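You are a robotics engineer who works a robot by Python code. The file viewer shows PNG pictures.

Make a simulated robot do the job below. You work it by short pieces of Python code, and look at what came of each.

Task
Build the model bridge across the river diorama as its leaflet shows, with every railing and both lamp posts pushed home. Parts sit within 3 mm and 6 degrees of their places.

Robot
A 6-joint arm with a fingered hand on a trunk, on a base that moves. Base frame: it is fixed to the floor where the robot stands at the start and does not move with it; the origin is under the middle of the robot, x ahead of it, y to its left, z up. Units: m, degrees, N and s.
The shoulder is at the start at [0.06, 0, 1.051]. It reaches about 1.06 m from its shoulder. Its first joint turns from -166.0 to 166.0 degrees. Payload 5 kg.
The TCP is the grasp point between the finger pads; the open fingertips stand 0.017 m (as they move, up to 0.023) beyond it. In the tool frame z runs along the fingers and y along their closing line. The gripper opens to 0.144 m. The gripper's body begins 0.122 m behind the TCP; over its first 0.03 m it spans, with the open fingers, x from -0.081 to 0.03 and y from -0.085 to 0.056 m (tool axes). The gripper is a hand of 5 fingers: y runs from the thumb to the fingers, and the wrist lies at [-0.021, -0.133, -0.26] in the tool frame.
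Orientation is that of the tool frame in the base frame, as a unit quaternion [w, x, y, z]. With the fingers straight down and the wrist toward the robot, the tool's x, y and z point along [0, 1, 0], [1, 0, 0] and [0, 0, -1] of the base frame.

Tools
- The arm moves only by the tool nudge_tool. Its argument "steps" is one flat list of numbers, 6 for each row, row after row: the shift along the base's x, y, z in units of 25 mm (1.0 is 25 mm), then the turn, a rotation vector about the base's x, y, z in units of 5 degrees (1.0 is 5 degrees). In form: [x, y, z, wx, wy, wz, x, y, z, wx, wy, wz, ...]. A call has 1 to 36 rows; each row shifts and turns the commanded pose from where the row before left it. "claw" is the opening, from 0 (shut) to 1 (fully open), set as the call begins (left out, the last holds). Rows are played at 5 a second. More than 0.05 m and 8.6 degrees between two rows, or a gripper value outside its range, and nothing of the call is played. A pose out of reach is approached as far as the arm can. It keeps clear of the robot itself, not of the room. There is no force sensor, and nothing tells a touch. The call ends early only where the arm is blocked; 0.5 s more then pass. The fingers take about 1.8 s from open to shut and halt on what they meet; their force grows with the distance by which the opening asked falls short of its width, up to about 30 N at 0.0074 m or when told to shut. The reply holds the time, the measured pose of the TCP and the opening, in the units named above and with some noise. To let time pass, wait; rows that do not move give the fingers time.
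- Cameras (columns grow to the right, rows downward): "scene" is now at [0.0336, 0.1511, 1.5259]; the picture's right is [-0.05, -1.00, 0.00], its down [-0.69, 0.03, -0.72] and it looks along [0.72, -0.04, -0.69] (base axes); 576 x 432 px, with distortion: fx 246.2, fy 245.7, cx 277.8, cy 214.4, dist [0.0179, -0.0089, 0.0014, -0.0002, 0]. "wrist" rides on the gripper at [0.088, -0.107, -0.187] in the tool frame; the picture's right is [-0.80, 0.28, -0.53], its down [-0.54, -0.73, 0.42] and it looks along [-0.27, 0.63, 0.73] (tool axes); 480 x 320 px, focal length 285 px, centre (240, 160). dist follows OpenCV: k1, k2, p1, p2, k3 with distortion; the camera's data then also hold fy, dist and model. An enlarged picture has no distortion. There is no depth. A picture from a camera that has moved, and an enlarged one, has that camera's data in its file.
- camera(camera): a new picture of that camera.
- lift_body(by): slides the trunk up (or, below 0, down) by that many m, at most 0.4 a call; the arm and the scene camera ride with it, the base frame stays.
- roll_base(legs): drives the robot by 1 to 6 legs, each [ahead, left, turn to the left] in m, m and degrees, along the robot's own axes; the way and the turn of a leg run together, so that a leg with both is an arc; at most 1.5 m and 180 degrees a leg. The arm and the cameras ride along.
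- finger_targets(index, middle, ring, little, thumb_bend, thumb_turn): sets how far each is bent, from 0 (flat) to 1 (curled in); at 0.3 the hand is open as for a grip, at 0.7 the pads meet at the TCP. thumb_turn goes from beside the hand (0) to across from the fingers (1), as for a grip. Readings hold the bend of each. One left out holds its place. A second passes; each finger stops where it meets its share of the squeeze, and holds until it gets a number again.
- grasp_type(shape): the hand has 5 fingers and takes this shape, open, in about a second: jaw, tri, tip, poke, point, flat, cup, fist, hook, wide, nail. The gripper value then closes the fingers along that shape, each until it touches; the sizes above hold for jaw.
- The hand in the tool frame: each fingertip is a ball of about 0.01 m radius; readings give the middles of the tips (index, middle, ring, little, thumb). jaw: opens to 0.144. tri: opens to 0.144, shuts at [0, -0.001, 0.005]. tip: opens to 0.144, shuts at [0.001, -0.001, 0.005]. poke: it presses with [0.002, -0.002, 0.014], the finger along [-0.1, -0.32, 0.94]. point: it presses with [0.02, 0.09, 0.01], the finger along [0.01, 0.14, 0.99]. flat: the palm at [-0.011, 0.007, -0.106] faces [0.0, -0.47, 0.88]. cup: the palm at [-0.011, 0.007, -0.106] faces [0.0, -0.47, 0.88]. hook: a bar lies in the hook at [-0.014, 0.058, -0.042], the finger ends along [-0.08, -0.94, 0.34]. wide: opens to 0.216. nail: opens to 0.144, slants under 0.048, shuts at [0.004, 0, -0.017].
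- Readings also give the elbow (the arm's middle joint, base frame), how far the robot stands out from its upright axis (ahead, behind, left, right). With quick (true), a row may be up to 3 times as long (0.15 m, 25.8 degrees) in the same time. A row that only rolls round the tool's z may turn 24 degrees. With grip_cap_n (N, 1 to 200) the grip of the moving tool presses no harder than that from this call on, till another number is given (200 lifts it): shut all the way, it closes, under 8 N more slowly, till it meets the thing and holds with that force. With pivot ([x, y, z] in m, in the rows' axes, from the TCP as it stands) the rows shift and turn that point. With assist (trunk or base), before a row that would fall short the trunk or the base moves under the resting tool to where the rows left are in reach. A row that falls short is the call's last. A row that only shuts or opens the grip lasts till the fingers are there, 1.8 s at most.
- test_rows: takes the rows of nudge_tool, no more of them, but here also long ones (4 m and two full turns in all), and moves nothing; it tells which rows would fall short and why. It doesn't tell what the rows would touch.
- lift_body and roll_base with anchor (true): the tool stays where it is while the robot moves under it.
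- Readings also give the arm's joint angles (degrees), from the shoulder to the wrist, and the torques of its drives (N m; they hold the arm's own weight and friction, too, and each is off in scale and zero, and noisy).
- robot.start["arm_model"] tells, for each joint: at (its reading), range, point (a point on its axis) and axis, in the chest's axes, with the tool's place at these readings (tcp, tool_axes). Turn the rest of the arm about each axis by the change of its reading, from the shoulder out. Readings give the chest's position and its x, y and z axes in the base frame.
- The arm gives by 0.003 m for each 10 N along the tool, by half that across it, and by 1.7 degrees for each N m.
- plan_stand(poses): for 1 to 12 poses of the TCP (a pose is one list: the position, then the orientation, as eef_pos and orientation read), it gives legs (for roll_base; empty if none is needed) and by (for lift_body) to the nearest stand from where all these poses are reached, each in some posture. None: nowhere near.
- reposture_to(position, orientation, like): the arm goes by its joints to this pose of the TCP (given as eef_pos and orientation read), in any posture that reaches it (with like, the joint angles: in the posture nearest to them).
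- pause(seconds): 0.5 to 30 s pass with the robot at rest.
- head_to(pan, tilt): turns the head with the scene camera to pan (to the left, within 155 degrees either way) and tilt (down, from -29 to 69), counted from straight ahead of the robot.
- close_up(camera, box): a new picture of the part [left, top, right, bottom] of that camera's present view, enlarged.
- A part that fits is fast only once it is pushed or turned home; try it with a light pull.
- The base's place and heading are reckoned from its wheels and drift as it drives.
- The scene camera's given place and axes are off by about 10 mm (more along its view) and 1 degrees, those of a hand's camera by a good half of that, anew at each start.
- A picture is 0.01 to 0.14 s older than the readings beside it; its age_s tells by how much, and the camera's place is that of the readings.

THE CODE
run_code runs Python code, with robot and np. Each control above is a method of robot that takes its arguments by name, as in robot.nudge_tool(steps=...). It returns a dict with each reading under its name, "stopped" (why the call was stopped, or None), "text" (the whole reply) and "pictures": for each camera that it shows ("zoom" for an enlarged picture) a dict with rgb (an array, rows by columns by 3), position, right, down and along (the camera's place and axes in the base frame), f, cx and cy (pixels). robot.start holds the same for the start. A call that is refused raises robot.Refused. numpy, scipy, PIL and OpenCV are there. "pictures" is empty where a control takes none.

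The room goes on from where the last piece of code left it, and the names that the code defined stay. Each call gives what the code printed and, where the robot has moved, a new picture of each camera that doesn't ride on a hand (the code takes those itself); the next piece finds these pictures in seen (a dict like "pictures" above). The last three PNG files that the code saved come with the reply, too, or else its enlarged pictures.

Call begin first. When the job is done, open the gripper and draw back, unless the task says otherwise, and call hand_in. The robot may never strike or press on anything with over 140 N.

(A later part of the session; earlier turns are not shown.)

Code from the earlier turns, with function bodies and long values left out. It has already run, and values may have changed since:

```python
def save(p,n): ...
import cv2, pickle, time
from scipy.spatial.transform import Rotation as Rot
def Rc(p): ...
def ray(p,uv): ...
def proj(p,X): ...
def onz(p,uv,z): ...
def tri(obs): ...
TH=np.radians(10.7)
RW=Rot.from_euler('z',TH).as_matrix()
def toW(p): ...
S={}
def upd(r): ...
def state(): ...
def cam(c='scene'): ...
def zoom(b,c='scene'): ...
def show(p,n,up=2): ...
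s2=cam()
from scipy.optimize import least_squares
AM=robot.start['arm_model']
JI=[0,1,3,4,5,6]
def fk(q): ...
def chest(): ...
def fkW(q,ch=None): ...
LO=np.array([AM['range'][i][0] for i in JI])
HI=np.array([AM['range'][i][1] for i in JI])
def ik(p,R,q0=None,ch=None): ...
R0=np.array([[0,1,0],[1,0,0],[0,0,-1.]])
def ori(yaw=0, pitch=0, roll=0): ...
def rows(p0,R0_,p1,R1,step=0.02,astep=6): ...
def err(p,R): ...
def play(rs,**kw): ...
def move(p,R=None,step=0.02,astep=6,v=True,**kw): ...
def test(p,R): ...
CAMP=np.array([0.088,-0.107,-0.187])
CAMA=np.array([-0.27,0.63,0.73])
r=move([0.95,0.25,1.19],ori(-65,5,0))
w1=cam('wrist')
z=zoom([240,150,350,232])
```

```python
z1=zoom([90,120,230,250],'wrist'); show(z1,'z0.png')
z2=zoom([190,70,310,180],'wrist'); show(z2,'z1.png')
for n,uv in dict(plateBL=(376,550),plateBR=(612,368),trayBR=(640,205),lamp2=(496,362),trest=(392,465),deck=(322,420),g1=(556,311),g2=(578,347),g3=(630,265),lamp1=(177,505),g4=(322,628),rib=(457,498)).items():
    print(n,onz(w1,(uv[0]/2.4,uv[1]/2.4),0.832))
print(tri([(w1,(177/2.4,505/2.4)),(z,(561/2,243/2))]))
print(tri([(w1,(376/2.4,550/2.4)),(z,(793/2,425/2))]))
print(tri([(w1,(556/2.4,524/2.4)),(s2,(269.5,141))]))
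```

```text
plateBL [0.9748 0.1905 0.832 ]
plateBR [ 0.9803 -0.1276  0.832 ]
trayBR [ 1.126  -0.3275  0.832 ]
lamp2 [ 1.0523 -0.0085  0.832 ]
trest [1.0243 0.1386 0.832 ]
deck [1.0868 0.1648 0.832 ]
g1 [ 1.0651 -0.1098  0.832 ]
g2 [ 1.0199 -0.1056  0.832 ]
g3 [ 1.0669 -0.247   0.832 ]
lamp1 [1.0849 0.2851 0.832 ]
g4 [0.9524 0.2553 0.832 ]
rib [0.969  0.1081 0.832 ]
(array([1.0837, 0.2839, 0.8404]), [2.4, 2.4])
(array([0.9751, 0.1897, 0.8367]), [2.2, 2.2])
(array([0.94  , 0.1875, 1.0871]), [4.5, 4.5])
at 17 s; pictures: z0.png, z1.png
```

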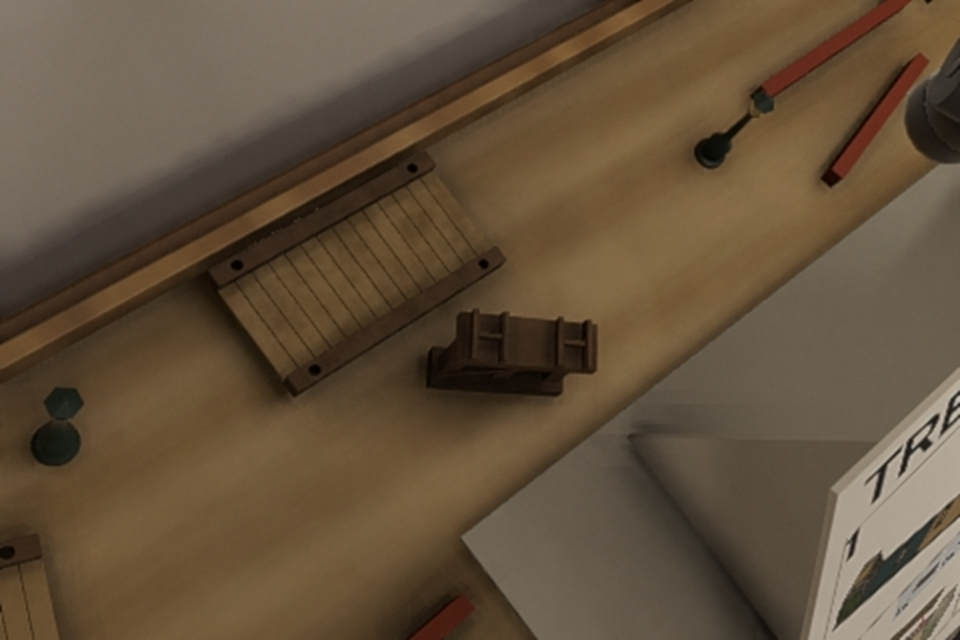

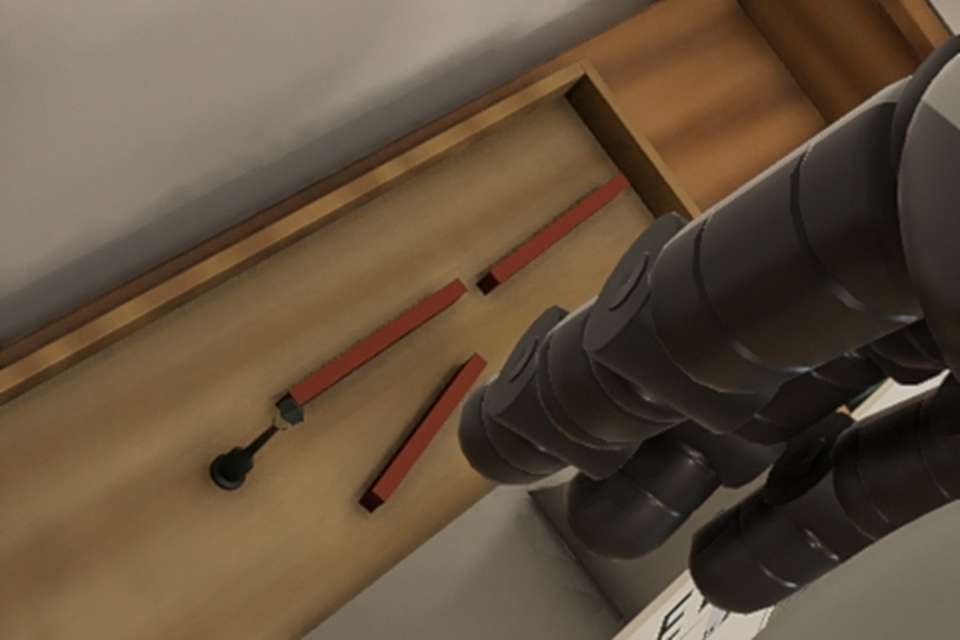

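```python
r=move([0.80,0.25,1.20],ori(-30,0,0))
r=move([0.66,0.10,1.05],ori(0,0,0))
log=[]
for d in [(0,0,0),(1,0,0),(1,0,0),(-2,0,0),(0,1,0),(0,-1,0),(0,0,1),(0,0,-1),(0,0,0.1),(0,0,-0.1),(0,0,0),(0,0,0)]:
    r=upd(robot.nudge_tool(steps=[d[0]*0.4,d[1]*0.4,d[2]*0.4,0,0,0]))
    p=robot.camera(camera='wrist')['pictures']['wrist']
    print(d,np.array(r['eef_pos']),p['position'],p['position']-r['eef_pos'],p['along'],r['chest position'])
```

```text
at [0.8006 0.2524 1.1992] err [-0.6 -2.4  0.8] [-0.2  0.3  0.1] w 0.1439 q [-13.4, -2.6, 0.0, 107.3, -47.8, 59.6, 42.4]
at [0.6604 0.0992 1.0519] err [-0.4  0.8 -1.9] [ 0.   0.2 -0.2] w 0.1439 q [24.1, -15.2, 0.0, 141.5, 31.3, 27.6, -62.7]
(0, 0, 0) [0.6295 0.2198 1.0519] [0.5078 0.2856 1.2367] [-0.1217  0.0658  0.1848] [ 0.6677 -0.1456 -0.7301] [0.1526, 0.2318, 1.1708]
(1, 0, 0) [0.6403 0.2204 1.0484] [0.5176 0.2864 1.2374] [-0.1227  0.066   0.189 ] [ 0.666  -0.1467 -0.7314] [0.1526, 0.2318, 1.1708]
(1, 0, 0) [0.6506 0.2201 1.0495] [0.5291 0.2845 1.2371] [-0.1215  0.0644  0.1876] [ 0.665  -0.1465 -0.7323] [0.1528, 0.2318, 1.1708]
(-2, 0, 0) [0.6296 0.2207 1.0505] [0.5095 0.2848 1.236 ] [-0.1201  0.0641  0.1855] [ 0.6678 -0.1483 -0.7295] [0.1527, 0.2318, 1.1708]
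(0, 1, 0) [0.629  0.2301 1.0494] [0.5087 0.2971 1.2359] [-0.1203  0.067   0.1865] [ 0.6658 -0.1489 -0.7311] [0.1527, 0.2319, 1.1708]
(0, -1, 0) [0.63   0.2206 1.05  ] [0.51   0.2872 1.2377] [-0.12    0.0666  0.1877] [ 0.665  -0.1458 -0.7324] [0.1532, 0.2327, 1.1716]
(0, 0, 1) [0.6298 0.2198 1.0594] [0.5099 0.2858 1.2465] [-0.1199  0.066   0.1871] [ 0.6662 -0.1469 -0.7311] [0.1532, 0.2328, 1.1716]
(0, 0, -1) [0.6301 0.2208 1.0501] [0.5094 0.2865 1.2369] [-0.1207  0.0657  0.1868] [ 0.6651 -0.1471 -0.7321] [0.1534, 0.2328, 1.1716]
(0, 0, 0.1) [0.6305 0.2206 1.0514] [0.5096 0.2878 1.2375] [-0.1209  0.0672  0.1861] [ 0.6663 -0.1471 -0.731 ] [0.1532, 0.2328, 1.1716]
(0, 0, -0.1) [0.6302 0.2214 1.0499] [0.5088 0.2863 1.2374] [-0.1214  0.0649  0.1875] [ 0.6659 -0.1482 -0.7311] [0.1532, 0.2328, 1.1716]
(0, 0, 0) [0.6302 0.2214 1.0499] [0.5089 0.2864 1.2374] [-0.1213  0.065   0.1875] [ 0.6658 -0.1484 -0.7312] [0.1532, 0.2328, 1.1716]
(0, 0, 0) [0.6303 0.2214 1.05  ] [0.5089 0.2864 1.2375] [-0.1214  0.065   0.1875] [ 0.6658 -0.1485 -0.7312] [0.1532, 0.2328, 1.1716]
at 31 s; pictures: scene
```

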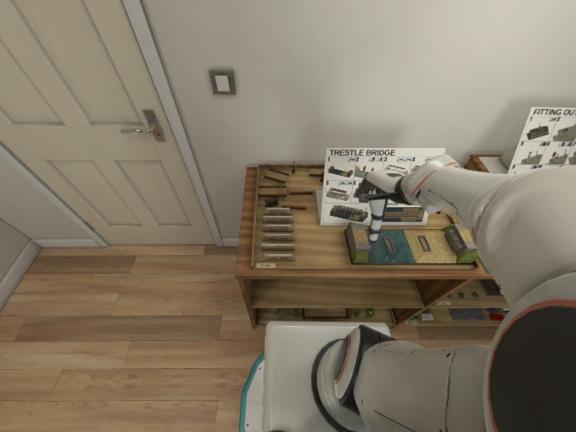

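```python
C={'p':S['p'].copy(),'R':S['R'].copy()}
HIST=[]
def play(rs,**kw):
    for i in range(0,len(rs),36):
        ch=rs[i:i+36]
        r=upd(robot.nudge_tool(steps=[float(x) for row in ch for x in row],**kw))
        for row in ch:
            C['p']=C['p']+RW.T@np.array(row[:3])*0.025
            C['R']=Rot.from_rotvec(RW.T@np.radians(np.array(row[3:])*5)).as_matrix()@C['R']
        if r['stopped']:
            print('STOPPED',r['stopped'],'| cmd',C['p'],'meas',S['p']);C['p']=S['p'].copy();C['R']=S['R'].copy();HIST.clear();return r
        e=err(C['p'],C['R']);HIST.append(np.r_[e[0],e[1]])
    return r
def move(p,R=None,step=0.02,astep=6,v=True,**kw):
    R=C['R'] if R is None else R
    r=play(rows(C['p'],C['R'],p,R,step,astep),**kw)
    if v: e=err(p,R);print('at',S['p'],'err',e[0].round(1),e[1].round(1),'w',r['grip_width'],'q',r['joint angles'])
    return r
def rel(d,**kw): return move(C['p']+np.array(d)/1000,**kw)
def resync(n=None):
    h=np.mean(HIST[-n:] if n else HIST,0);C['p']=C['p']-h[:3]/1000;C['R']=Rot.from_rotvec(-np.radians(h[3:])).as_matrix()@C['R'];print('resync',h.round(2),len(HIST));HIST.clear()
def claw(c,n=1,**kw):
    r=play([[0]*6]*n,claw=float(c),**kw);return r
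def tips(): return np.array(S['r']['fingertips'])
def cam(c='scene'):
    p=toW(robot.camera(camera=c)['pictures'][c]); p.update(tp=S['p'].copy(),tR=S['R'].copy(),cp=C['p'].copy(),cR=C['R'].copy(),cam=c); return p
def zoom(b,c='scene'):
    p=toW(robot.close_up(camera=c,box=[float(x) for x in b])['pictures']['zoom']); p.update(tp=S['p'].copy(),tR=S['R'].copy(),cp=C['p'].copy(),cR=C['R'].copy(),cam=c); return p
def tile(ims,n,cols=2,up=1):
    ims=[i['rgb'] if isinstance(i,dict) else i for i in ims]
    h=max(i.shape[0] for i in ims);w=max(i.shape[1] for i in ims);rw=(len(ims)+cols-1)//cols
    T=np.zeros((h*rw,w*cols,3),np.uint8)
    for k,i in enumerate(ims): T[k//cols*h:k//cols*h+i.shape[0],k%cols*w:k%cols*w+i.shape[1]]=i
    show(T,n,up)
move([0.66,0.20,1.02],ori(0,0,0))
ims=[];ims2=[]
for sh,c in [('tip',0.2),('tip',0.06),('nail',0.2),('nail',0.06),('tri',0.06),('jaw',0.06)]:
    if sh!=S['r']['shape']: upd(robot.grasp_type(shape=sh))
    r=claw(c);print(sh,c,r['grip_width'],r['bend'],r['fingertips'])
    ims.append(cam('wrist'));s=cam();u=proj(s,C['p'])[0];ims2.append(zoom([u[0]-48,u[1]-55,u[0]+48,u[1]+17]))
tile(ims,'w.png',2);tile(ims2,'s.png',2)
```

```text
at [0.6618 0.1986 1.0211] err [-1.8  1.4 -1.1] [ 0.6 -0.7 -0. ] w 0.1439 q [4.2, -15.6, 0.0, 146.5, 5.8, 15.0, -16.9]
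tip 0.2 0.0282 [0.62, 0.93, 0.95, 0.96, 0.62, 1.0] [[-0.0001, 0.0244, 0.0065], [-0.0117, -0.0052, -0.0672], [-0.035, -0.0099, -0.0781], [-0.0517, -0.0101, -0.0883], [0.0006, -0.0241, 0.0043]]
tip 0.06 0.0062 [0.67, 0.93, 0.95, 0.96, 0.68, 1.0] [[0.0013, 0.0147, 0.0056], [-0.0133, -0.0057, -0.0667], [-0.035, -0.0099, -0.0781], [-0.0527, -0.0117, -0.0877], [0.0006, -0.0152, 0.0033]]
nail 0.2 0.0326 [0.72, 0.94, 0.96, 0.97, 0.48, 1.0] [[0.0045, 0.0222, -0.0177], [-0.0136, -0.0061, -0.0691], [-0.0354, -0.0099, -0.0792], [-0.0508, -0.011, -0.0887], [0.002, -0.0286, -0.0182]]
nail 0.06 0.0089 [0.74, 0.93, 0.95, 0.96, 0.53, 1.0] [[0.0047, 0.0147, -0.0163], [-0.0119, -0.0047, -0.0672], [-0.0349, -0.0099, -0.077], [-0.0516, -0.0121, -0.0876], [0.0032, -0.0152, -0.0181]]
tri 0.06 0.0094 [0.71, 0.71, 0.98, 0.99, 0.67, 1.0] [[0.0111, 0.0094, 0.0035], [-0.013, 0.0071, 0.0019], [-0.0345, -0.01, -0.0844], [-0.0511, -0.0099, -0.0933], [0.0016, -0.0037, -0.0003]]
jaw 0.06 0.0067 [0.68, 0.68, 0.68, 0.67, 0.68, 1.0] [[0.0087, 0.0133, 0.0059], [-0.0157, 0.0141, 0.0054], [-0.0393, 0.0146, 0.0], [-0.0596, 0.0181, -0.0168], [-0.0001, -0.0144, 0.0047]]
at 50 s; pictures: scene, w.png, s.png
```

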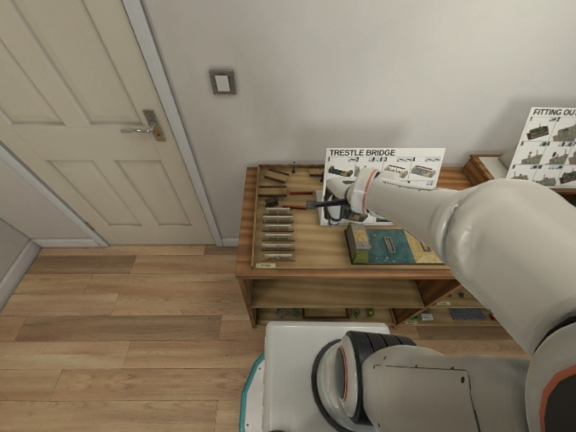

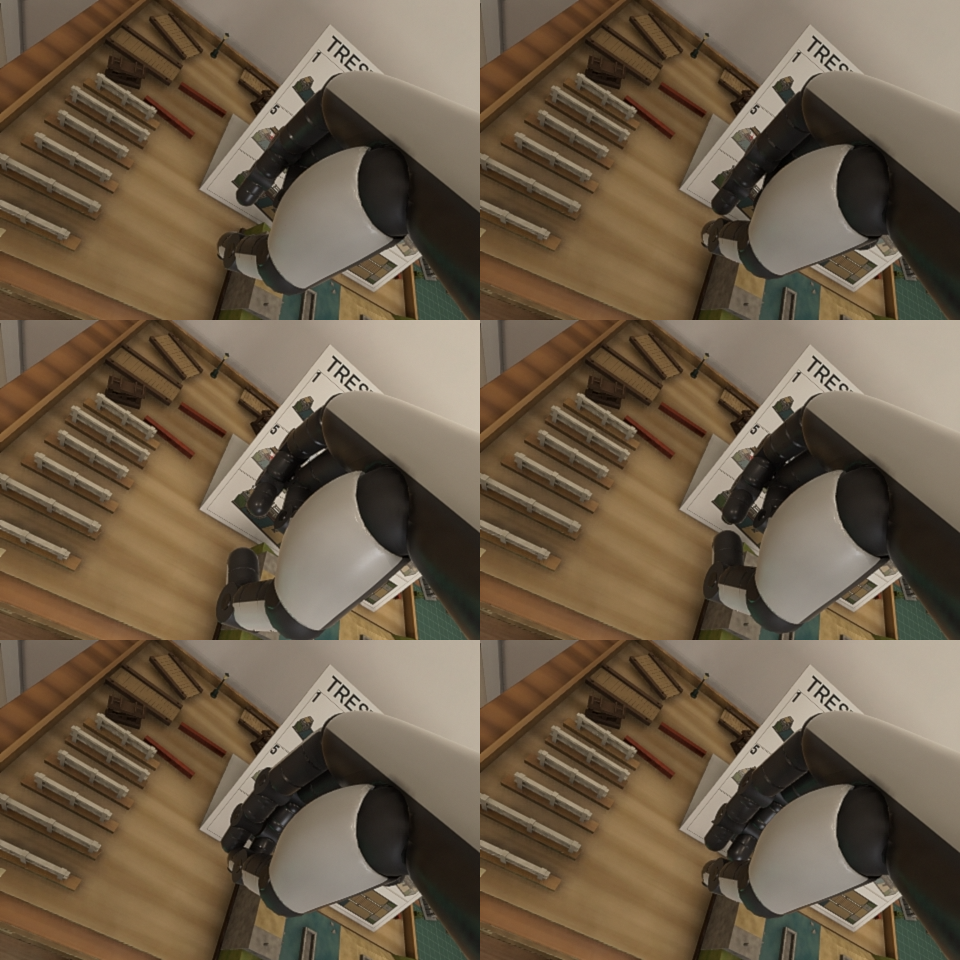

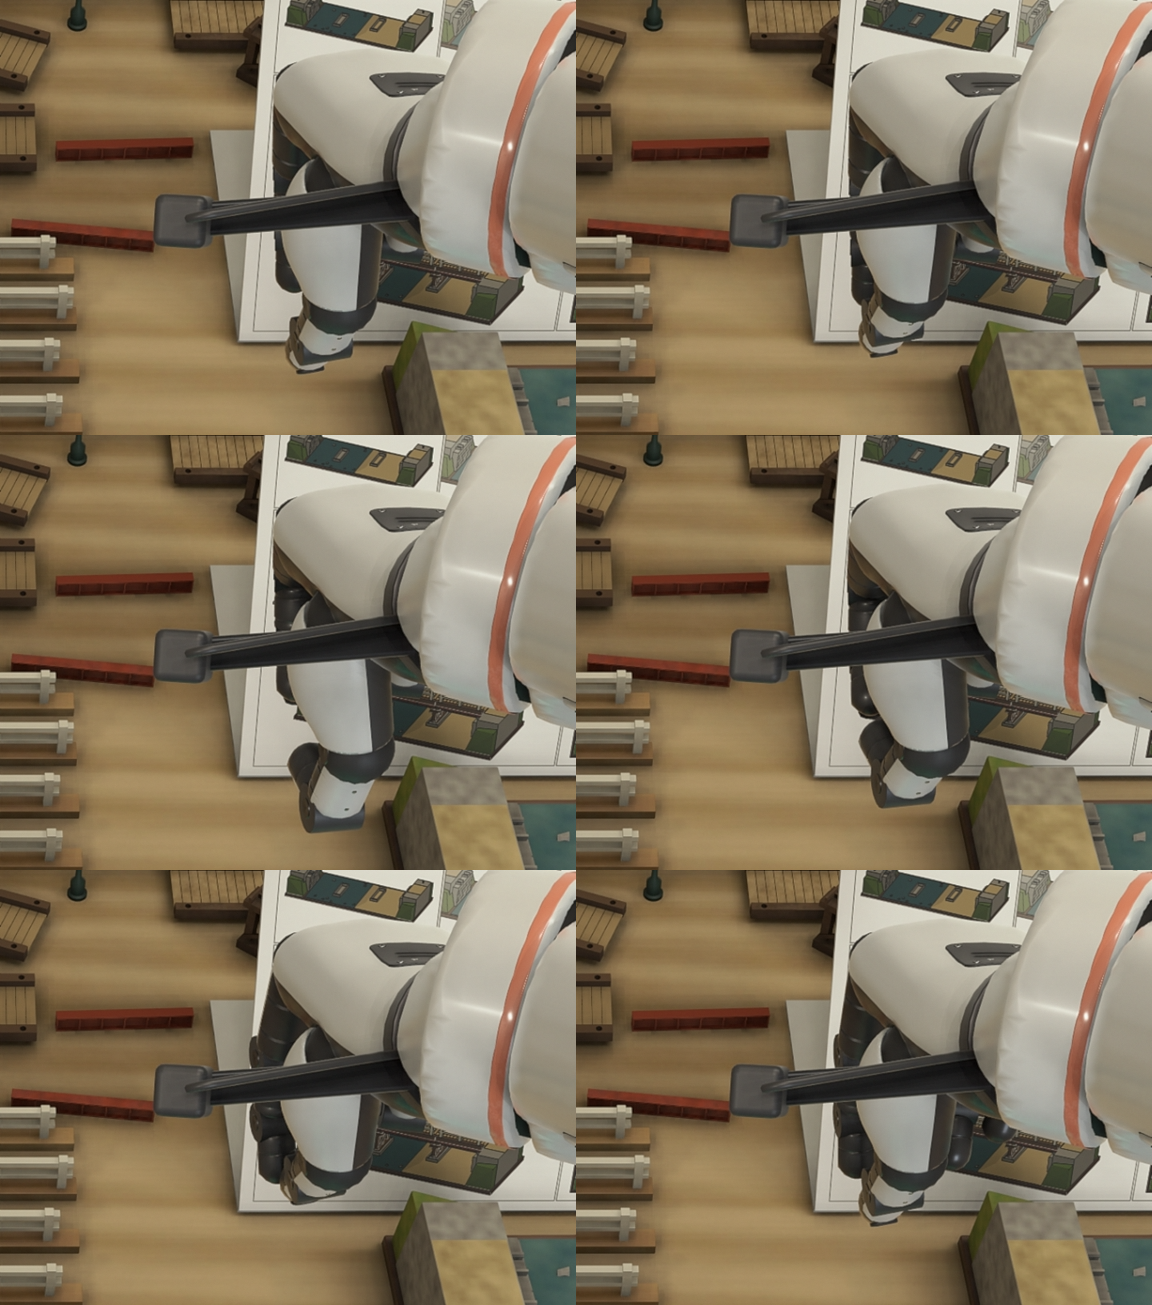

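```python
def base_pose():
    x,y,h=S['r']['robot x, y, heading'];p=RW.T@np.array([x,y,0]);return p[0],p[1],h-np.degrees(TH)
def after_base():
    C['p']=S['p'].copy();C['R']=S['R'].copy();HIST.clear()
def drive(u,v,h=0):
    bu,bv,bh=base_pose();a=np.radians(bh);d=np.array([u-bu,v-bv]);ah=d@[np.cos(a),np.sin(a)];le=d@[-np.sin(a),np.cos(a)]
    legs=[[float(ah),float(le),0.]]
    if abs(h-bh)>1: legs.append([0.,0.,float(h-bh)])
    r=upd(robot.roll_base(legs=legs));after_base();print('base',np.round(base_pose(),4),r['stopped'],'tcp',S['p']);return r
def lift(z,**kw):
    r=upd(robot.lift_body(by=float(z-S['r']['chest position'][2]),**kw));after_base();print('chest',r['chest position'],r['stopped'],'tcp',S['p']);return r
upd(robot.grasp_type(shape='tip'));claw(0.1)
move([0.66,0.20,1.27],ori(0,0,0))
drive(0.14,-0.08)
lift(0.95)
for p_ in ([0.70,-0.13,0.87],[0.70,-0.13,0.93],[0.68,-0.25,0.93],[0.72,0.0,0.93],[0.66,0.06,0.97]):
    print(ik(np.array(p_),ori()))
```

```text
at [0.6584 0.1995 1.2702] err [ 1.6  0.5 -0.2] [ 0.6 -0.1 -0. ] w 0.014 q [4.1, -29.1, 0.0, 120.1, -13.6, 61.0, -21.8]
base [ 0.1432 -0.0802 -0.3   ] None tcp [ 0.606  -0.0812  1.2708]
chest [0.1522, -0.052, 0.9531] None tcp [ 0.6055 -0.0816  1.0495]
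(array([ 10.7293,  -5.8468,   0.    , 127.054 ,  10.2278,  26.9083, -31.4145]), np.float64(1.7518506541509056e-11))
(array([ 10.7312,  -9.6368,   0.    , 121.7992,   3.0842,  37.1199, -29.1367]), np.float64(2.3837193277465187e-13))
(array([ 28.5892,  -5.9819,   0.    , 118.2402,  16.923 ,  43.9789, -58.2857]), np.float64(1.9581557016751866e-13))
(array([ -8.8863,  -6.8063,   0.    , 119.0447, -19.2033,  36.4892,   5.9279]), np.float64(3.694854028200762e-13))
(array([-20.2007, -15.6152,   0.    , 121.4572, -30.6396,  46.9053,  18.1098]), np.float64(4.570352331510427e-12))
at 62 s; pictures: scene
```

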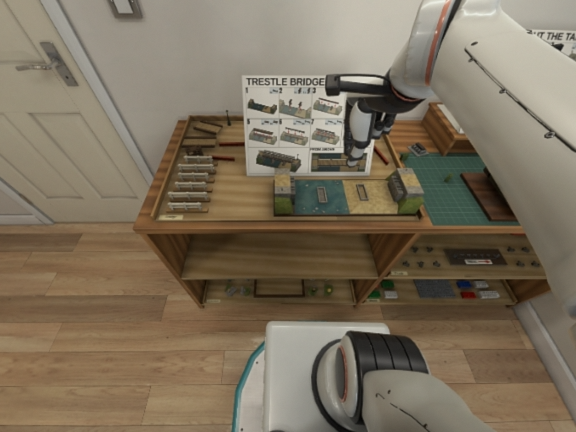

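```python
SZ={'wrist':(480,320),'scene':(576,432)}
def big(c,box,k):
    W,H=SZ[c];tw,th=W/k,H/k
    x0,y0,x1,y1=box;x0=max(0,x0);y0=max(0,y0);x1=min(W,x1);y1=min(H,y1)
    nx=max(1,int(np.ceil((x1-x0-tw)/(tw*0.96)))+1);ny=max(1,int(np.ceil((y1-y0-th)/(th*0.96)))+1)
    xs=np.linspace(x0,x1-tw,nx) if nx>1 else [np.clip((x0+x1-tw)/2,0,W-tw)];ys=np.linspace(y0,y1-th,ny) if ny>1 else [np.clip((y0+y1-th)/2,0,H-th)]
    T=[zoom([x,y,x+tw,y+th],c) for y in ys for x in xs]
    if len(T)==1: return T[0]
    f=float(np.mean([t['f'] for t in T]))
    ex=np.array([[(-t['cx'])/t['f'],(-t['cy'])/t['f'],(t['rgb'].shape[1]-1-t['cx'])/t['f'],(t['rgb'].shape[0]-1-t['cy'])/t['f']] for t in T])
    a=ex[:,:2].min(0);b=ex[:,2:].max(0);w,h=(np.floor((b-a)*f)+1).astype(int)
    out=dict(T[0]);out.update(f=f,cx=-a[0]*f,cy=-a[1]*f);img=np.zeros((h,w,3),np.uint8)
    for t in T:
        s=f/t['f'];M=np.array([[s,0,out['cx']-s*t['cx']],[0,s,out['cy']-s*t['cy']]])
        wi=cv2.warpAffine(t['rgb'],M,(w,h),flags=cv2.INTER_CUBIC,borderMode=cv2.BORDER_REPLICATE);m=cv2.warpAffine(np.ones(t['rgb'].shape[:2],np.uint8),M,(w,h),flags=cv2.INTER_NEAREST)>0
        img[m]=wi[m]
    out['rgb']=img;return out
t0=time.time()
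move([0.66,-0.22,1.02],ori(0,0,0))
b=big('wrist',[0,0,300,320],3);print(time.time()-t0,b['rgb'].shape,b['f'],b['cx'],b['cy']);show(b,'w.png',1)
z=zoom([100,100,260,206.67],'wrist');print(z['rgb'].shape,z['f'],z['cx'],z['cy'])
```

```text
at [ 0.6614 -0.2199  1.0194] err [-1.4 -0.1  0.6] [-0.1  0.2 -0.2] w 0.014 q [26.0, -13.8, 0.0, 112.9, 5.7, 57.0, -50.8]
5.567001819610596 (959, 899, 3) 854.5 719.8 479.9
(320, 480, 3) 854.5 419.9 179.9
at 64 s; pictures: scene, w.png
```

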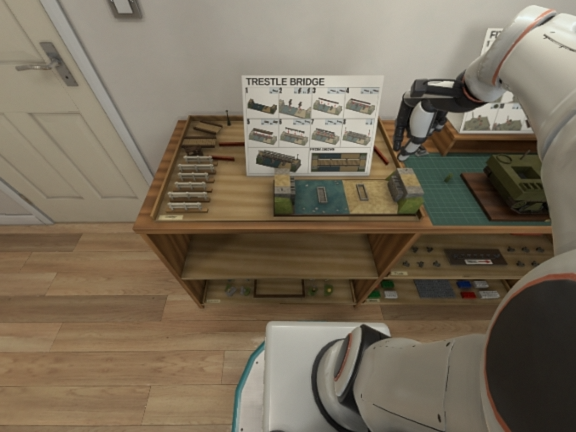

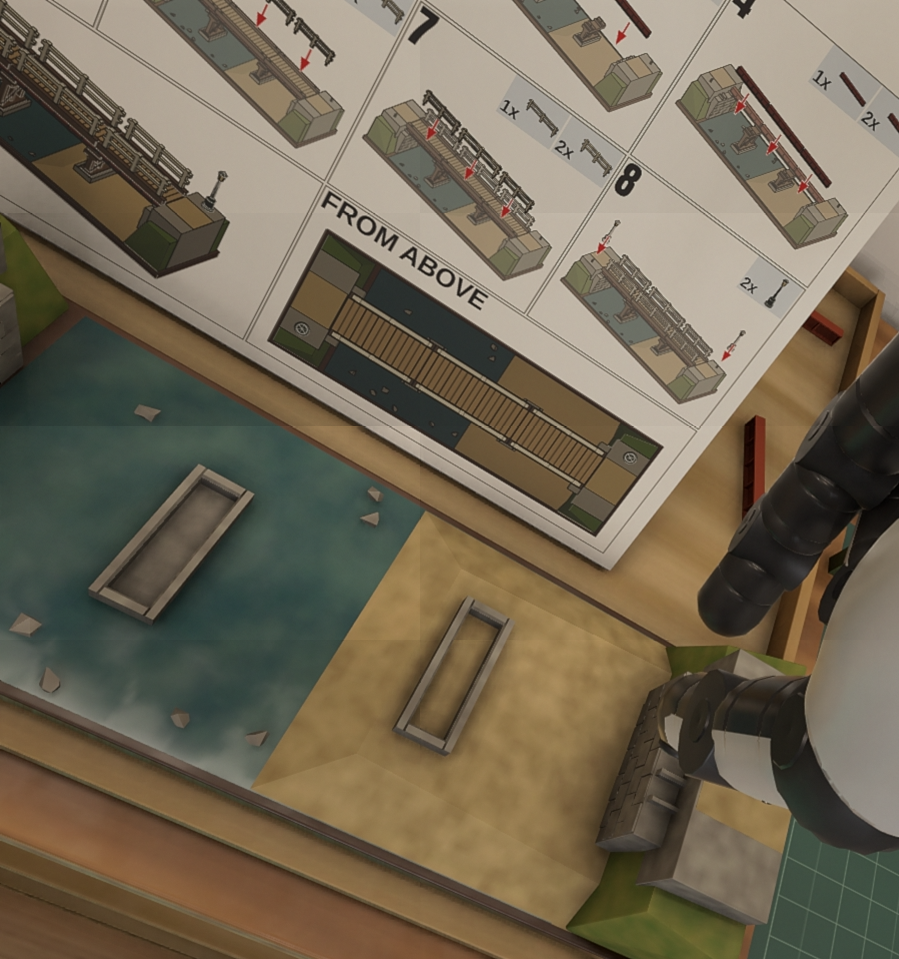

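```python
_toW=toW
def toW(p):
    q=dict(p)
    for k in ('position','right','down','along'): q[k]=RW.T@np.array(p[k])
    q['cx']-=0.5;q['cy']-=0.5
    return q
CAL=[]
poses=[([0.66,-0.22,1.02],(0,0,0)),([0.70,-0.32,1.00],(0,10,0)),([0.72,-0.12,0.99],(0,0,0)),([0.70,-0.02,1.00],(0,0,0)),([0.70,0.10,1.02],(-30,0,0)),([0.72,-0.05,1.03],(-45,10,0)),([0.74,-0.22,1.00],(-50,0,0)),([0.68,-0.15,1.12],(-20,15,0)),([0.70,-0.2,1.02],(30,10,0)),([0.72,-0.08,1.02],(55,10,0)),([0.70,0.05,1.02],(40,0,0)),([0.66,-0.12,1.05],(0,0,20)),([0.66,-0.12,1.02],(0,5,-20)),([0.68,-0.15,1.0],(0,25,0)),([0.62,-0.1,1.15],(0,0,0))]
for p_,o in poses:
    q,e=ik(np.array(p_),ori(*o))
    if e>0.5 or abs(q[5])<12: print('skip',p_,o,q);continue
    move(p_,ori(*o));state()
    CAL.append(big('wrist',[0,0,300,320],3))
print(np.mean(HIST,0),np.std(HIST,0))
move([0.55,-0.40,1.15],ori(0,0,0))
CALS=[]
for pan,tilt in [(0,52),(-20,45),(-10,35),(12,55)]:
    upd(robot.head_to(pan=pan,tilt=tilt));state();s=cam()
    u=proj(s,[[0.6,0.2,0.83],[0.6,-0.36,0.83],[0.94,0.19,1.1],[0.94,-0.24,1.1]])
    CALS.append(big('scene',[*u.min(0)-4,*u.max(0)+4],6));CALS[-1]['head']=(pan,tilt)
upd(robot.head_to(pan=-10,tilt=48))
show(CALS[1],'s.png',1)
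```

```text
at [ 0.6613 -0.2196  1.0195] err [-1.3 -0.4  0.5] [-0.1  0.2 -0.2] w 0.014 q [25.9, -14.0, 0.0, 113.0, 5.7, 56.8, -50.7]
at [ 0.6985 -0.3188  1.0003] err [ 1.5 -1.2 -0.3] [-0.2  0.2 -0.1] w 0.014 q [32.0, 5.9, 0.0, 92.5, -2.5, 69.8, -57.4]
at [ 0.7202 -0.12    0.9896] err [-0.2  0.   0.4] [ 0.1 -0.2 -0. ] w 0.014 q [8.6, -9.1, 0.0, 112.6, -4.1, 46.8, -25.4]
at [ 0.6988 -0.0199  0.9993] err [ 1.2 -0.1  0.7] [0.2 0.1 0.1] w 0.014 q [-6.5, -13.1, 0.0, 114.9, -18.6, 48.3, -3.1]
at [0.6984 0.1011 1.021 ] err [ 1.6 -1.1 -1. ] [0.3 0.2 0.5] w 0.014 q [-32.2, -2.1, 0.0, 101.4, -58.0, 78.1, 50.9]
at [ 0.7192 -0.0505  1.0316] err [ 0.8  0.5 -1.6] [-0.1 -0.1  0.2] w 0.014 q [-10.0, -0.4, 0.0, 95.2, -47.2, 83.5, 35.8]
at [ 0.7393 -0.2197  1.0007] err [ 0.7 -0.3 -0.7] [-0.2 -0.1 -0.1] w 0.014 q [6.5, -1.5, 0.0, 103.4, -47.5, 62.7, 39.3]
at [ 0.6793 -0.1501  1.1207] err [ 0.7  0.1 -0.7] [-0.   0.2  0. ] w 0.014 q [9.1, -3.3, 0.0, 84.9, -31.2, 91.5, -16.3]
at [ 0.6993 -0.2008  1.0216] err [ 0.7  0.8 -1.6] [-0.1 -0.1 -0.3] w 0.014 q [22.4, 3.4, 0.0, 92.4, -0.4, 81.6, -81.7]
at [ 0.7199 -0.0772  1.02  ] err [ 0.1 -2.8  0. ] [ 0.1 -0.4  0.1] w 0.014 q [9.1, 7.0, 0.0, 88.3, -0.8, 88.2, -95.0]
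at [0.6985 0.0531 1.0214] err [ 1.5 -3.1 -1.4] [-0.1 -0.1  0.1] w 0.014 q [-4.5, -6.5, 0.0, 105.7, 10.0, 61.4, -63.2]
at [ 0.6582 -0.1189  1.0523] err [ 1.8 -1.1 -2.3] [-0.3 -0.1 -0. ] w 0.014 q [24.3, -15.2, 0.0, 112.8, 17.4, 68.3, -49.4]
at [ 0.6581 -0.1199  1.0211] err [ 1.9 -0.1 -1.1] [-0.1 -0.1  0.1] w 0.014 q [-5.1, -16.7, 0.0, 114.8, -39.9, 60.6, -9.2]
at [ 0.6787 -0.15    1.0005] err [ 1.3  0.  -0.5] [-0.3 -0.1 -0.2] w 0.014 q [10.9, 4.0, 0.0, 92.8, -21.8, 85.0, -36.6]
at [ 0.6179 -0.0998  1.151 ] err [ 2.1 -0.2 -1. ] [ 0.2 -0.  -0. ] w 0.014 q [7.9, -23.9, 0.0, 102.6, -16.0, 76.3, -30.4]
[ 0.8078 -0.5675 -0.625  -0.0405  0.0006 -0.0053] [1.02   1.0496 0.8628 0.1692 0.1607 0.1864]
at [ 0.5499 -0.3985  1.1514] err [ 0.1 -1.5 -1.4] [-0.  -0.2 -0. ] w 0.014 q [57.3, -5.9, 0.0, 86.8, 2.7, 94.5, -86.7]
at 113 s; pictures: scene, s.png
```

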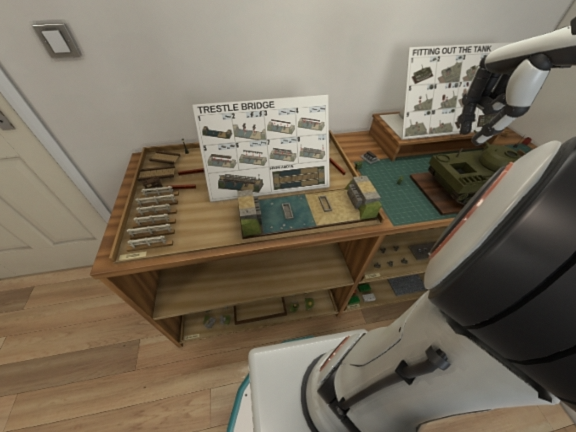

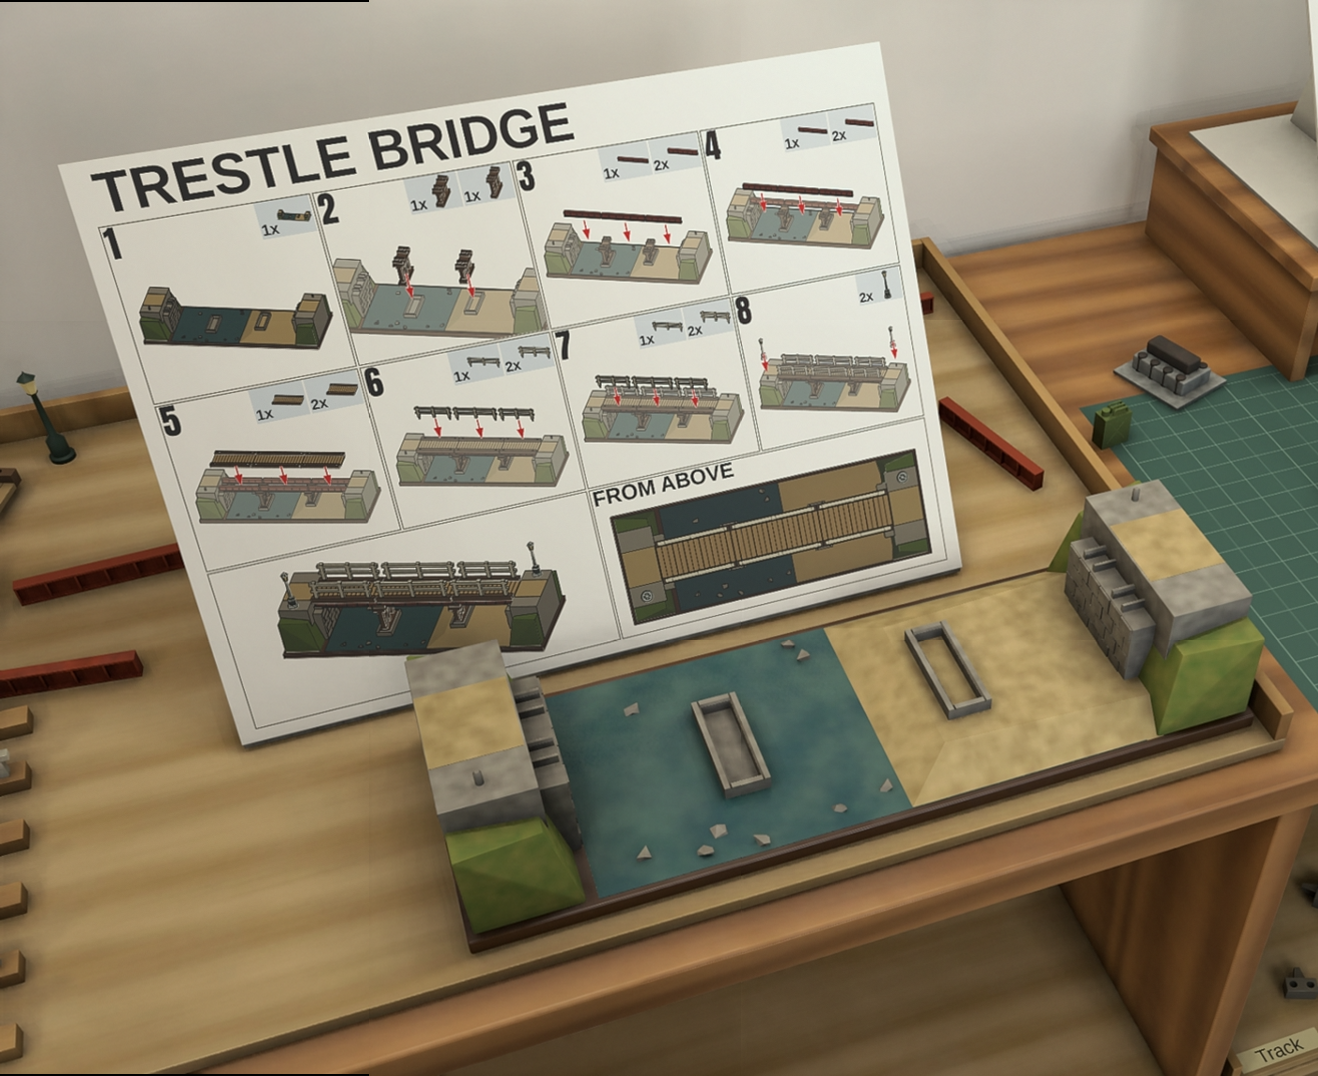

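```python
sift=cv2.SIFT_create(nfeatures=6000,contrastThreshold=0.012)
def feats(p):
    if 'kp' not in p:
        g=cv2.cvtColor(p['rgb'],cv2.COLOR_RGB2GRAY);k,d=sift.detectAndCompute(g,None)
        p['kp']=np.array([x.pt for x in k])-0.25;d=np.sqrt(d/(d.sum(1,keepdims=True)+1e-9));p['des']=d.astype(np.float32)
    return p['kp'],p['des']
def nrm(p,uv): return np.c_[(uv[:,0]-p['cx'])/p['f'],(uv[:,1]-p['cy'])/p['f']]
bf=cv2.BFMatcher()
def match(a,b,ratio=0.8):
    ka,da=feats(a);kb,db=feats(b);m=bf.knnMatch(da,db,k=2)
    m=np.array([(x.queryIdx,x.trainIdx) for x,y in m if x.distance<ratio*y.distance]).reshape(-1,2)
    if len(m)<8: return m[:0]
    xa=np.c_[nrm(a,ka[m[:,0]]),np.ones(len(m))]@Rc(a).T;xb=np.c_[nrm(b,kb[m[:,1]]),np.ones(len(m))]@Rc(b).T
    t=b['position']-a['position'];n=np.cross(xa,xb);nn=np.linalg.norm(n,axis=1)
    d=np.abs(n@t)/nn
    s=np.einsum('ij,ij->i',np.cross(t[None],xb),n)/nn**2;X=a['position']+xa*s[:,None]
    ok=(d<0.02)&(X[:,2]>0.78)&(X[:,2]<1.15)&(X[:,0]>0.55)&(X[:,0]<1.2)&(s>0.1)
    m=m[ok]
    if len(m)<15: return m[:0]
    E,mask=cv2.findEssentialMat(nrm(a,ka[m[:,0]]),nrm(b,kb[m[:,1]]),np.eye(3),cv2.RANSAC,0.999,1.2/a['f'])
    return m[mask.ravel()>0] if mask is not None else m[:0]
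V=CAL+CALS
t0=time.time()
par={}
def find(x):
    while par.setdefault(x,x)!=x: par[x]=par[par[x]];x=par[x]
    return x
M=np.zeros((len(V),len(V)),int)
for i in range(len(V)):
    for j in range(i+1,len(V)):
        if i>=len(CAL): continue
        m=match(V[i],V[j],0.75);M[i,j]=len(m)
        if len(m)>=15:
            for a_,b_ in m: par[find((i,a_))]=find((j,b_))
print(M,time.time()-t0)
tr={}
for x in list(par): tr.setdefault(find(x),[]).append(x)
tr=[t for t in tr.values() if len(t)>=3 and len({a for a,_ in t})==len(t)]
print(len(tr),sum(map(len,tr)))
```

```text
[[  0 267 487 213  45 205 180 423 493 164  94 351 533 457 350 347 346 383 308]
 [  0   0  82  21   0  12  96 106 163  78  27  68  85 158  82  96 114  94  76]
 [  0   0   0 434 169 391  57 369 443 201 148 420 560 413 414 385 370 338 377]
 [  0   0   0   0 343 221   0 165 170 171 167 379 223 108 318 315 337 299 318]
 [  0   0   0   0   0  56   0  47  40  70  97 242  51  30 221 289 262 248 328]
 [  0   0   0   0   0   0  91 544 160  61  35 254 283 174 312 282 240 219 315]
 [  0   0   0   0   0   0   0 163  56  36   0  23  47  77  54  97  79  98 101]
 [  0   0   0   0   0   0   0   0 337 147  42 362 336 409 389 303 332 339 271]
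 [  0   0   0   0   0   0   0   0   0 237  93 421 387 380 293 324 374 298 280]
 [  0   0   0   0   0   0   0   0   0   0 125 292 107 141 185 160 186 179 162]
 [  0   0   0   0   0   0   0   0   0   0   0 177  64  55 152 127 122 105 129]
 [  0   0   0   0   0   0   0   0   0   0   0   0 303 255 721 610 648 581 482]
 [  0   0   0   0   0   0   0   0   0   0   0   0   0 357 347 345 347 314 342]
 [  0   0   0   0   0   0   0   0   0   0   0   0   0   0 205 170 200 166 158]
 [  0   0   0   0   0   0   0   0   0   0   0   0   0   0   0 608 640 680 501]
 [  0   0   0   0   0   0   0   0   0   0   0   0   0   0   0   0   0   0   0]
 [  0   0   0   0   0   0   0   0   0   0   0   0   0   0   0   0   0   0   0]
 [  0   0   0   0   0   0   0   0   0   0   0   0   0   0   0   0   0   0   0]
 [  0   0   0   0   0   0   0   0   0   0   0   0   0   0   0   0   0   0   0]] 104.34306240081787
2942 16030
at 113 s; pictures: none, as the robot has not moved
```

```python
def orth(R):
    u,_,vt=np.linalg.svd(R);return u@vt
def rv(w): return Rot.from_rotvec(w).as_matrix()
def lg(R): return Rot.from_matrix(R).as_rotvec()
bias=np.array([0.81,-0.57,-0.62])/1000
# nominal mount of the wrist camera in the tool frame
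NP=np.mean([p['tR'].T@(p['position']-p['tp']) for p in CAL],0);NR=orth(np.mean([p['tR'].T@Rc(p) for p in CAL],0));print(NP,NR)
for p in CAL:
    Rt=orth(Rc(p)@NR.T);pt=p['position']-Rt@NP
    p['ep']=(pt+p['tp']+ (p['cp']-bias))/3;p['eR']=orth(Rt+p['tR']+p['cR'])
oi=np.array([a for t in tr for a,_ in t]);ot=np.array([k for k,t in enumerate(tr) for _ in t]);oxy=np.array([nrm(V[a],V[a]['kp'][[b_]])[0] for t in tr for a,b_ in t]);of=np.array([V[a]['f'] for a in oi])
nW=len(CAL);nV=len(V)
def poses_(x):
    X=x[:6];Y=x[6:12];D=x[12:12+6*nV].reshape(-1,6);P=[];Rr=[]
    for i,p in enumerate(V):
        if i<nW:
            Rt=rv(D[i,3:]/1000)@p['eR'];pt=p['ep']+D[i,:3]/1000
            P.append(pt+Rt@(NP+X[:3]/1000));Rr.append(Rt@NR@rv(X[3:]/1000))
        else:
            R_=orth(Rc(p));P.append(p['position']+R_@Y[:3]/1000+D[i,:3]/1000);Rr.append(rv(D[i,3:]/1000)@R_@rv(Y[3:]/1000))
    return np.array(P),np.array(Rr)
wgt=np.ones(len(oi))
def reproj(x):
    P,Rr=poses_(x);d=np.einsum('nij,nj->ni',Rr[oi],np.c_[oxy,np.ones(len(oi))]);d/=np.linalg.norm(d,axis=1)[:,None]
    w=(wgt+1e-4)**2*np.where(oi<nW,1,0.35)
    Mx=(np.eye(3)[None]-d[:,:,None]*d[:,None,:])*w[:,None,None]
    A=np.zeros((len(tr),3,3));b=np.zeros((len(tr),3))
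    for i in range(3):
        for j in range(3): A[:,i,j]=np.bincount(ot,Mx[:,i,j])
    Mb=np.einsum('nij,nj->ni',Mx,P[oi])
    for i in range(3): b[:,i]=np.bincount(ot,Mb[:,i])
    Xw=np.linalg.solve(A+1e-12*np.eye(3),b[...,None])[...,0]
    c=np.einsum('nji,nj->ni',Rr[oi],Xw[ot]-P[oi]);return (c[:,:2]/c[:,2:]-oxy)*of[:,None],Xw
def res(x):
    e,_=reproj(x);D=x[12:12+6*nV].reshape(-1,6)
    return np.r_[(e*wgt[:,None]).ravel()/0.6,(D[:,:3]/0.6).ravel(),(D[:,3:]/2).ravel(),x[:3]/6,x[3:6]/12,x[6:9]/12,x[9:12]/20]
x=np.zeros(12+6*nV)
for it,sc in enumerate([30,10,4,2,1,0.7,0.7,0.7]):
    e,_=reproj(x);en=np.linalg.norm(e,axis=1);wgt=1/np.sqrt(1+(en/sc)**2)*(en<max(6*sc,4))
    r0=res(x);J=np.stack([(res(x+np.eye(len(x))[k]*0.01)-r0)/0.01 for k in range(len(x))],1)
    x=x-np.linalg.solve(J.T@J,J.T@r0);print(it,np.median(en),x[:12].round(2))
cov=np.linalg.inv(J.T@J);print(np.sqrt(np.diag(cov))[:12].round(2));print(x[12:].reshape(-1,6).round(1))
```

```text
[ 0.0868 -0.1071 -0.1874] [[-0.7964 -0.5425 -0.2674]
 [ 0.2838 -0.7256  0.6269]
 [-0.5341  0.4233  0.7318]]
0 7.061881479524576 [  1.36  -4.18   0.64  -2.48  -1.55   9.86  -1.65   8.27   9.97  -8.46  -2.88 -12.01]
1 0.3271281830939553 [  1.23  -4.01   0.04  -3.08  -3.02  10.42  -2.81   6.19   8.82 -11.48  -2.12 -11.28]
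2 0.24831326177381435 [  1.2   -4.    -0.25  -3.18  -3.18  10.48  -2.87   6.19   8.64 -11.29  -2.06 -11.2 ]
3 0.24499423894970795 [  1.23  -4.01  -0.3   -3.23  -3.14  10.47  -2.95   6.12   8.6  -11.35  -1.96 -11.22]
4 0.24055095585487168 [  1.24  -4.    -0.29  -3.25  -3.12  10.41  -3.     6.05   8.62 -11.43  -1.89 -11.27]
5 0.23188785136594026 [  1.24  -3.99  -0.29  -3.25  -3.12  10.38  -3.03   6.     8.65 -11.48  -1.84 -11.3 ]
6 0.22456205338034924 [  1.24  -3.99  -0.29  -3.25  -3.12  10.36  -3.03   5.99   8.66 -11.49  -1.83 -11.31]
7 0.22196310318219786 [  1.24  -3.99  -0.29  -3.25  -3.12  10.35  -3.03   5.99   8.66 -11.49  -1.83 -11.32]
[0.4  0.4  0.84 1.04 0.93 1.18 0.79 0.88 0.98 1.39 1.36 1.46]
[[ 0.5 -0.3 -0.4 -0.7 -1.3  0.3]
 [ 0.1  0.4  0.1  1.1 -0.9  1.1]
 [ 0.1  0.2 -0.2 -0.1  0.6 -1.8]
 [-0.   0.1 -0.3 -0.4  0.2 -1. ]
 [ 0.4 -0.3 -0.6 -1.1 -1.5 -1.3]
 [ 0.1  0.2 -0.6  0.3 -0.6 -0.8]
 [-0.   0.2 -0.1  1.4  1.1  0.1]
 [ 0.4 -0.3  0.3 -0.4 -0.2 -0.2]
 [ 0.  -0.2  0.4  0.2  0.9  0.6]
 [ 0.2  0.   0.3 -0.1  0.1 -0.2]
 [-0.4  0.7  0.5  0.8 -0.6  0. ]
 [-0.6  0.1  0.2  0.   1.8  0.4]
 [-0.2 -0.2  0.5  0.4 -0.5  0.6]
 [-0.2 -0.3 -0.1  1.   0.4  0.9]
 [-0.4 -0.6  0.1 -1.5  0.5  1.2]
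 [ 0.1  0.3 -0.1 -0.3 -0.3 -0.3]
 [-0.1  0.1 -0.3  0.5 -0.2  0.3]
 [-0.3  0.2 -0.2  0.1  0.1  0.1]
 [ 0.5 -0.3  0.4 -0.5  0.2  0.2]]
at 113 s; pictures: none, as the robot has not moved
```

```python
XC=x.copy();MP=NP+x[:3]/1000;MR=NR@rv(x[3:6]/1000);YC=x[6:12].copy()
P_,R_=poses_(x);e,XW=reproj(x)
def setpose(p,P,R): p['position']=np.array(P);p['right'],p['down'],p['along']=R.T.copy()
for p,a,b_ in zip(V,P_,R_): p['raw']=(p['position'],Rc(p));setpose(p,a,b_)
en=np.linalg.norm(e,axis=1);good=np.bincount(ot,en<0.8)>=3
MAP=dict(X=XW[ot][good[ot]&(en<0.8)],des=np.array([V[a]['des'][b_] for t in tr for a,b_ in t])[good[ot]&(en<0.8)],id=ot[good[ot]&(en<0.8)])
pickle.dump(dict(MP=MP,MR=MR,YC=YC,NP=NP,NR=NR,MAP=MAP),open('cal.pkl','wb'))
def cbias():
    if len(HIST)==0: return np.zeros(6)
    return np.mean(HIST[-25:],0)
def fix(p):
    R=orth(Rc(p));p['raw']=(p['position'],R)
    if p['cam']=='wrist':
        Rt=orth(R@NR.T);pt=p['position']-Rt@NP;b=cbias();w=min(len(HIST),8)/4
        p['ep']=(pt+p['tp']+w*(p['cp']-b[:3]/1000))/(2+w);p['eR']=orth(Rt+p['tR']+w*rv(-np.radians(b[3:]))@p['cR'])
        setpose(p,p['ep']+p['eR']@MP,p['eR']@MR)
    else: setpose(p,p['position']+R@YC[:3]/1000,R@rv(YC[3:]/1000))
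    return p
def cam(c='scene'):
    p=toW(robot.camera(camera=c)['pictures'][c]); p.update(tp=S['p'].copy(),tR=S['R'].copy(),cp=C['p'].copy(),cR=C['R'].copy(),cam=c); return fix(p)
def zoom(b,c='scene'):
    p=toW(robot.close_up(camera=c,box=[float(x) for x in b])['pictures']['zoom']); p.update(tp=S['p'].copy(),tR=S['R'].copy(),cp=C['p'].copy(),cR=C['R'].copy(),cam=c); return fix(p)
def look(c,X,k=6,pad=4):
    s=cam(c);u=proj(s,X);return big(c,[*u.min(0)-pad,*u.max(0)+pad],k)
def bx(c,h):
    c=np.array(c,float);return np.array([c+np.array(h)*[i,j,k] for i in(-1,1) for j in(-1,1) for k in(-1,1)])
def ortho(p,z,u0,u1,v0,v1,s=4000):
    uu,vv=np.meshgrid(np.arange(u1,u0,-1/s),np.arange(v1,v0,-1/s),indexing='ij');X=np.stack([uu,vv,np.full_like(uu,z)],-1).reshape(-1,3)
    c=(X-p['position'])@Rc(p);mx=(c[:,0]/c[:,2]*p['f']+p['cx']).reshape(uu.shape).astype(np.float32);my=(c[:,1]/c[:,2]*p['f']+p['cy']).reshape(uu.shape).astype(np.float32)
    return cv2.remap(p['rgb'],mx,my,cv2.INTER_CUBIC)
s=CALS[1]
for n,uv,z_ in [('pegL',(478,781),.91),('pegR',(1136,498),.91),('sockL',(731,742),.845),('sockR',(948,667),.853)]: print(n,onz(s,uv,z_))
Xg=XW[good];m=(Xg[:,0]<0.78);print(np.histogram(Xg[m,2],np.arange(0.8,0.93,0.004)))
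move([0.66,-0.25,1.05],ori(0,0,0));move([0.70,-0.04,0.985],ori(25,5,0))
a1=look('wrist',bx([0.70,0.045,0.895],[0.055,0.03,0.015]),5);show(a1,'w1.png',1)
move([0.70,-0.30,0.985],ori(-55,5,0))
a2=look('wrist',bx([0.70,-0.30,0.895],[0.055,0.03,0.015]),5);show(a2,'w2.png',1)
```

```text
pegL [0.6274 0.066  0.91  ]
pegR [ 0.709  -0.2991  0.91  ]
sockL [ 0.6693 -0.0577  0.845 ]
sockR [ 0.6753 -0.1794  0.853 ]
(array([ 0,  0,  0,  2, 34, 58, 38, 25, 42,  5,  5,  0,  1,  1,  0,  0,  4,  8,  8,  1,  0,  6, 62,  0,  1,  0,  0,  0,  0,  0,  0,  0]), array([0.8  , 0.804, 0.808, 0.812, 0.816, 0.82 , 0.824, 0.828, 0.832, 0.836, 0.84 , 0.844, 0.848, 0.852, 0.856, 0.86 , 0.864, 0.868, 0.872, 0.876, 0.88 ,
       0.884, 0.888, 0.892, 0.896, 0.9  , 0.904, 0.908, 0.912, 0.916, 0.92 , 0.924, 0.928]))
at [ 0.6566 -0.2493  1.0512] err [ 3.4 -0.7 -1.2] [-0.  -0.2 -0. ] w 0.014 q [30.0, -12.2, 0.0, 106.9, 4.7, 63.6, -55.6]
at [ 0.6989 -0.0396  0.9864] err [ 1.1 -0.4 -1.4] [ 0.1 -0.3  0.2] w 0.014 q [3.1, -6.3, 0.0, 108.9, 3.2, 59.0, -52.9]
at [ 0.6973 -0.2985  0.9871] err [ 2.7 -1.5 -2.1] [-0.2  0.1  0. ] w 0.014 q [18.4, -1.6, 0.0, 103.9, -39.5, 62.3, 29.4]
at 123 s; pictures: scene, w1.png, w2.png
```

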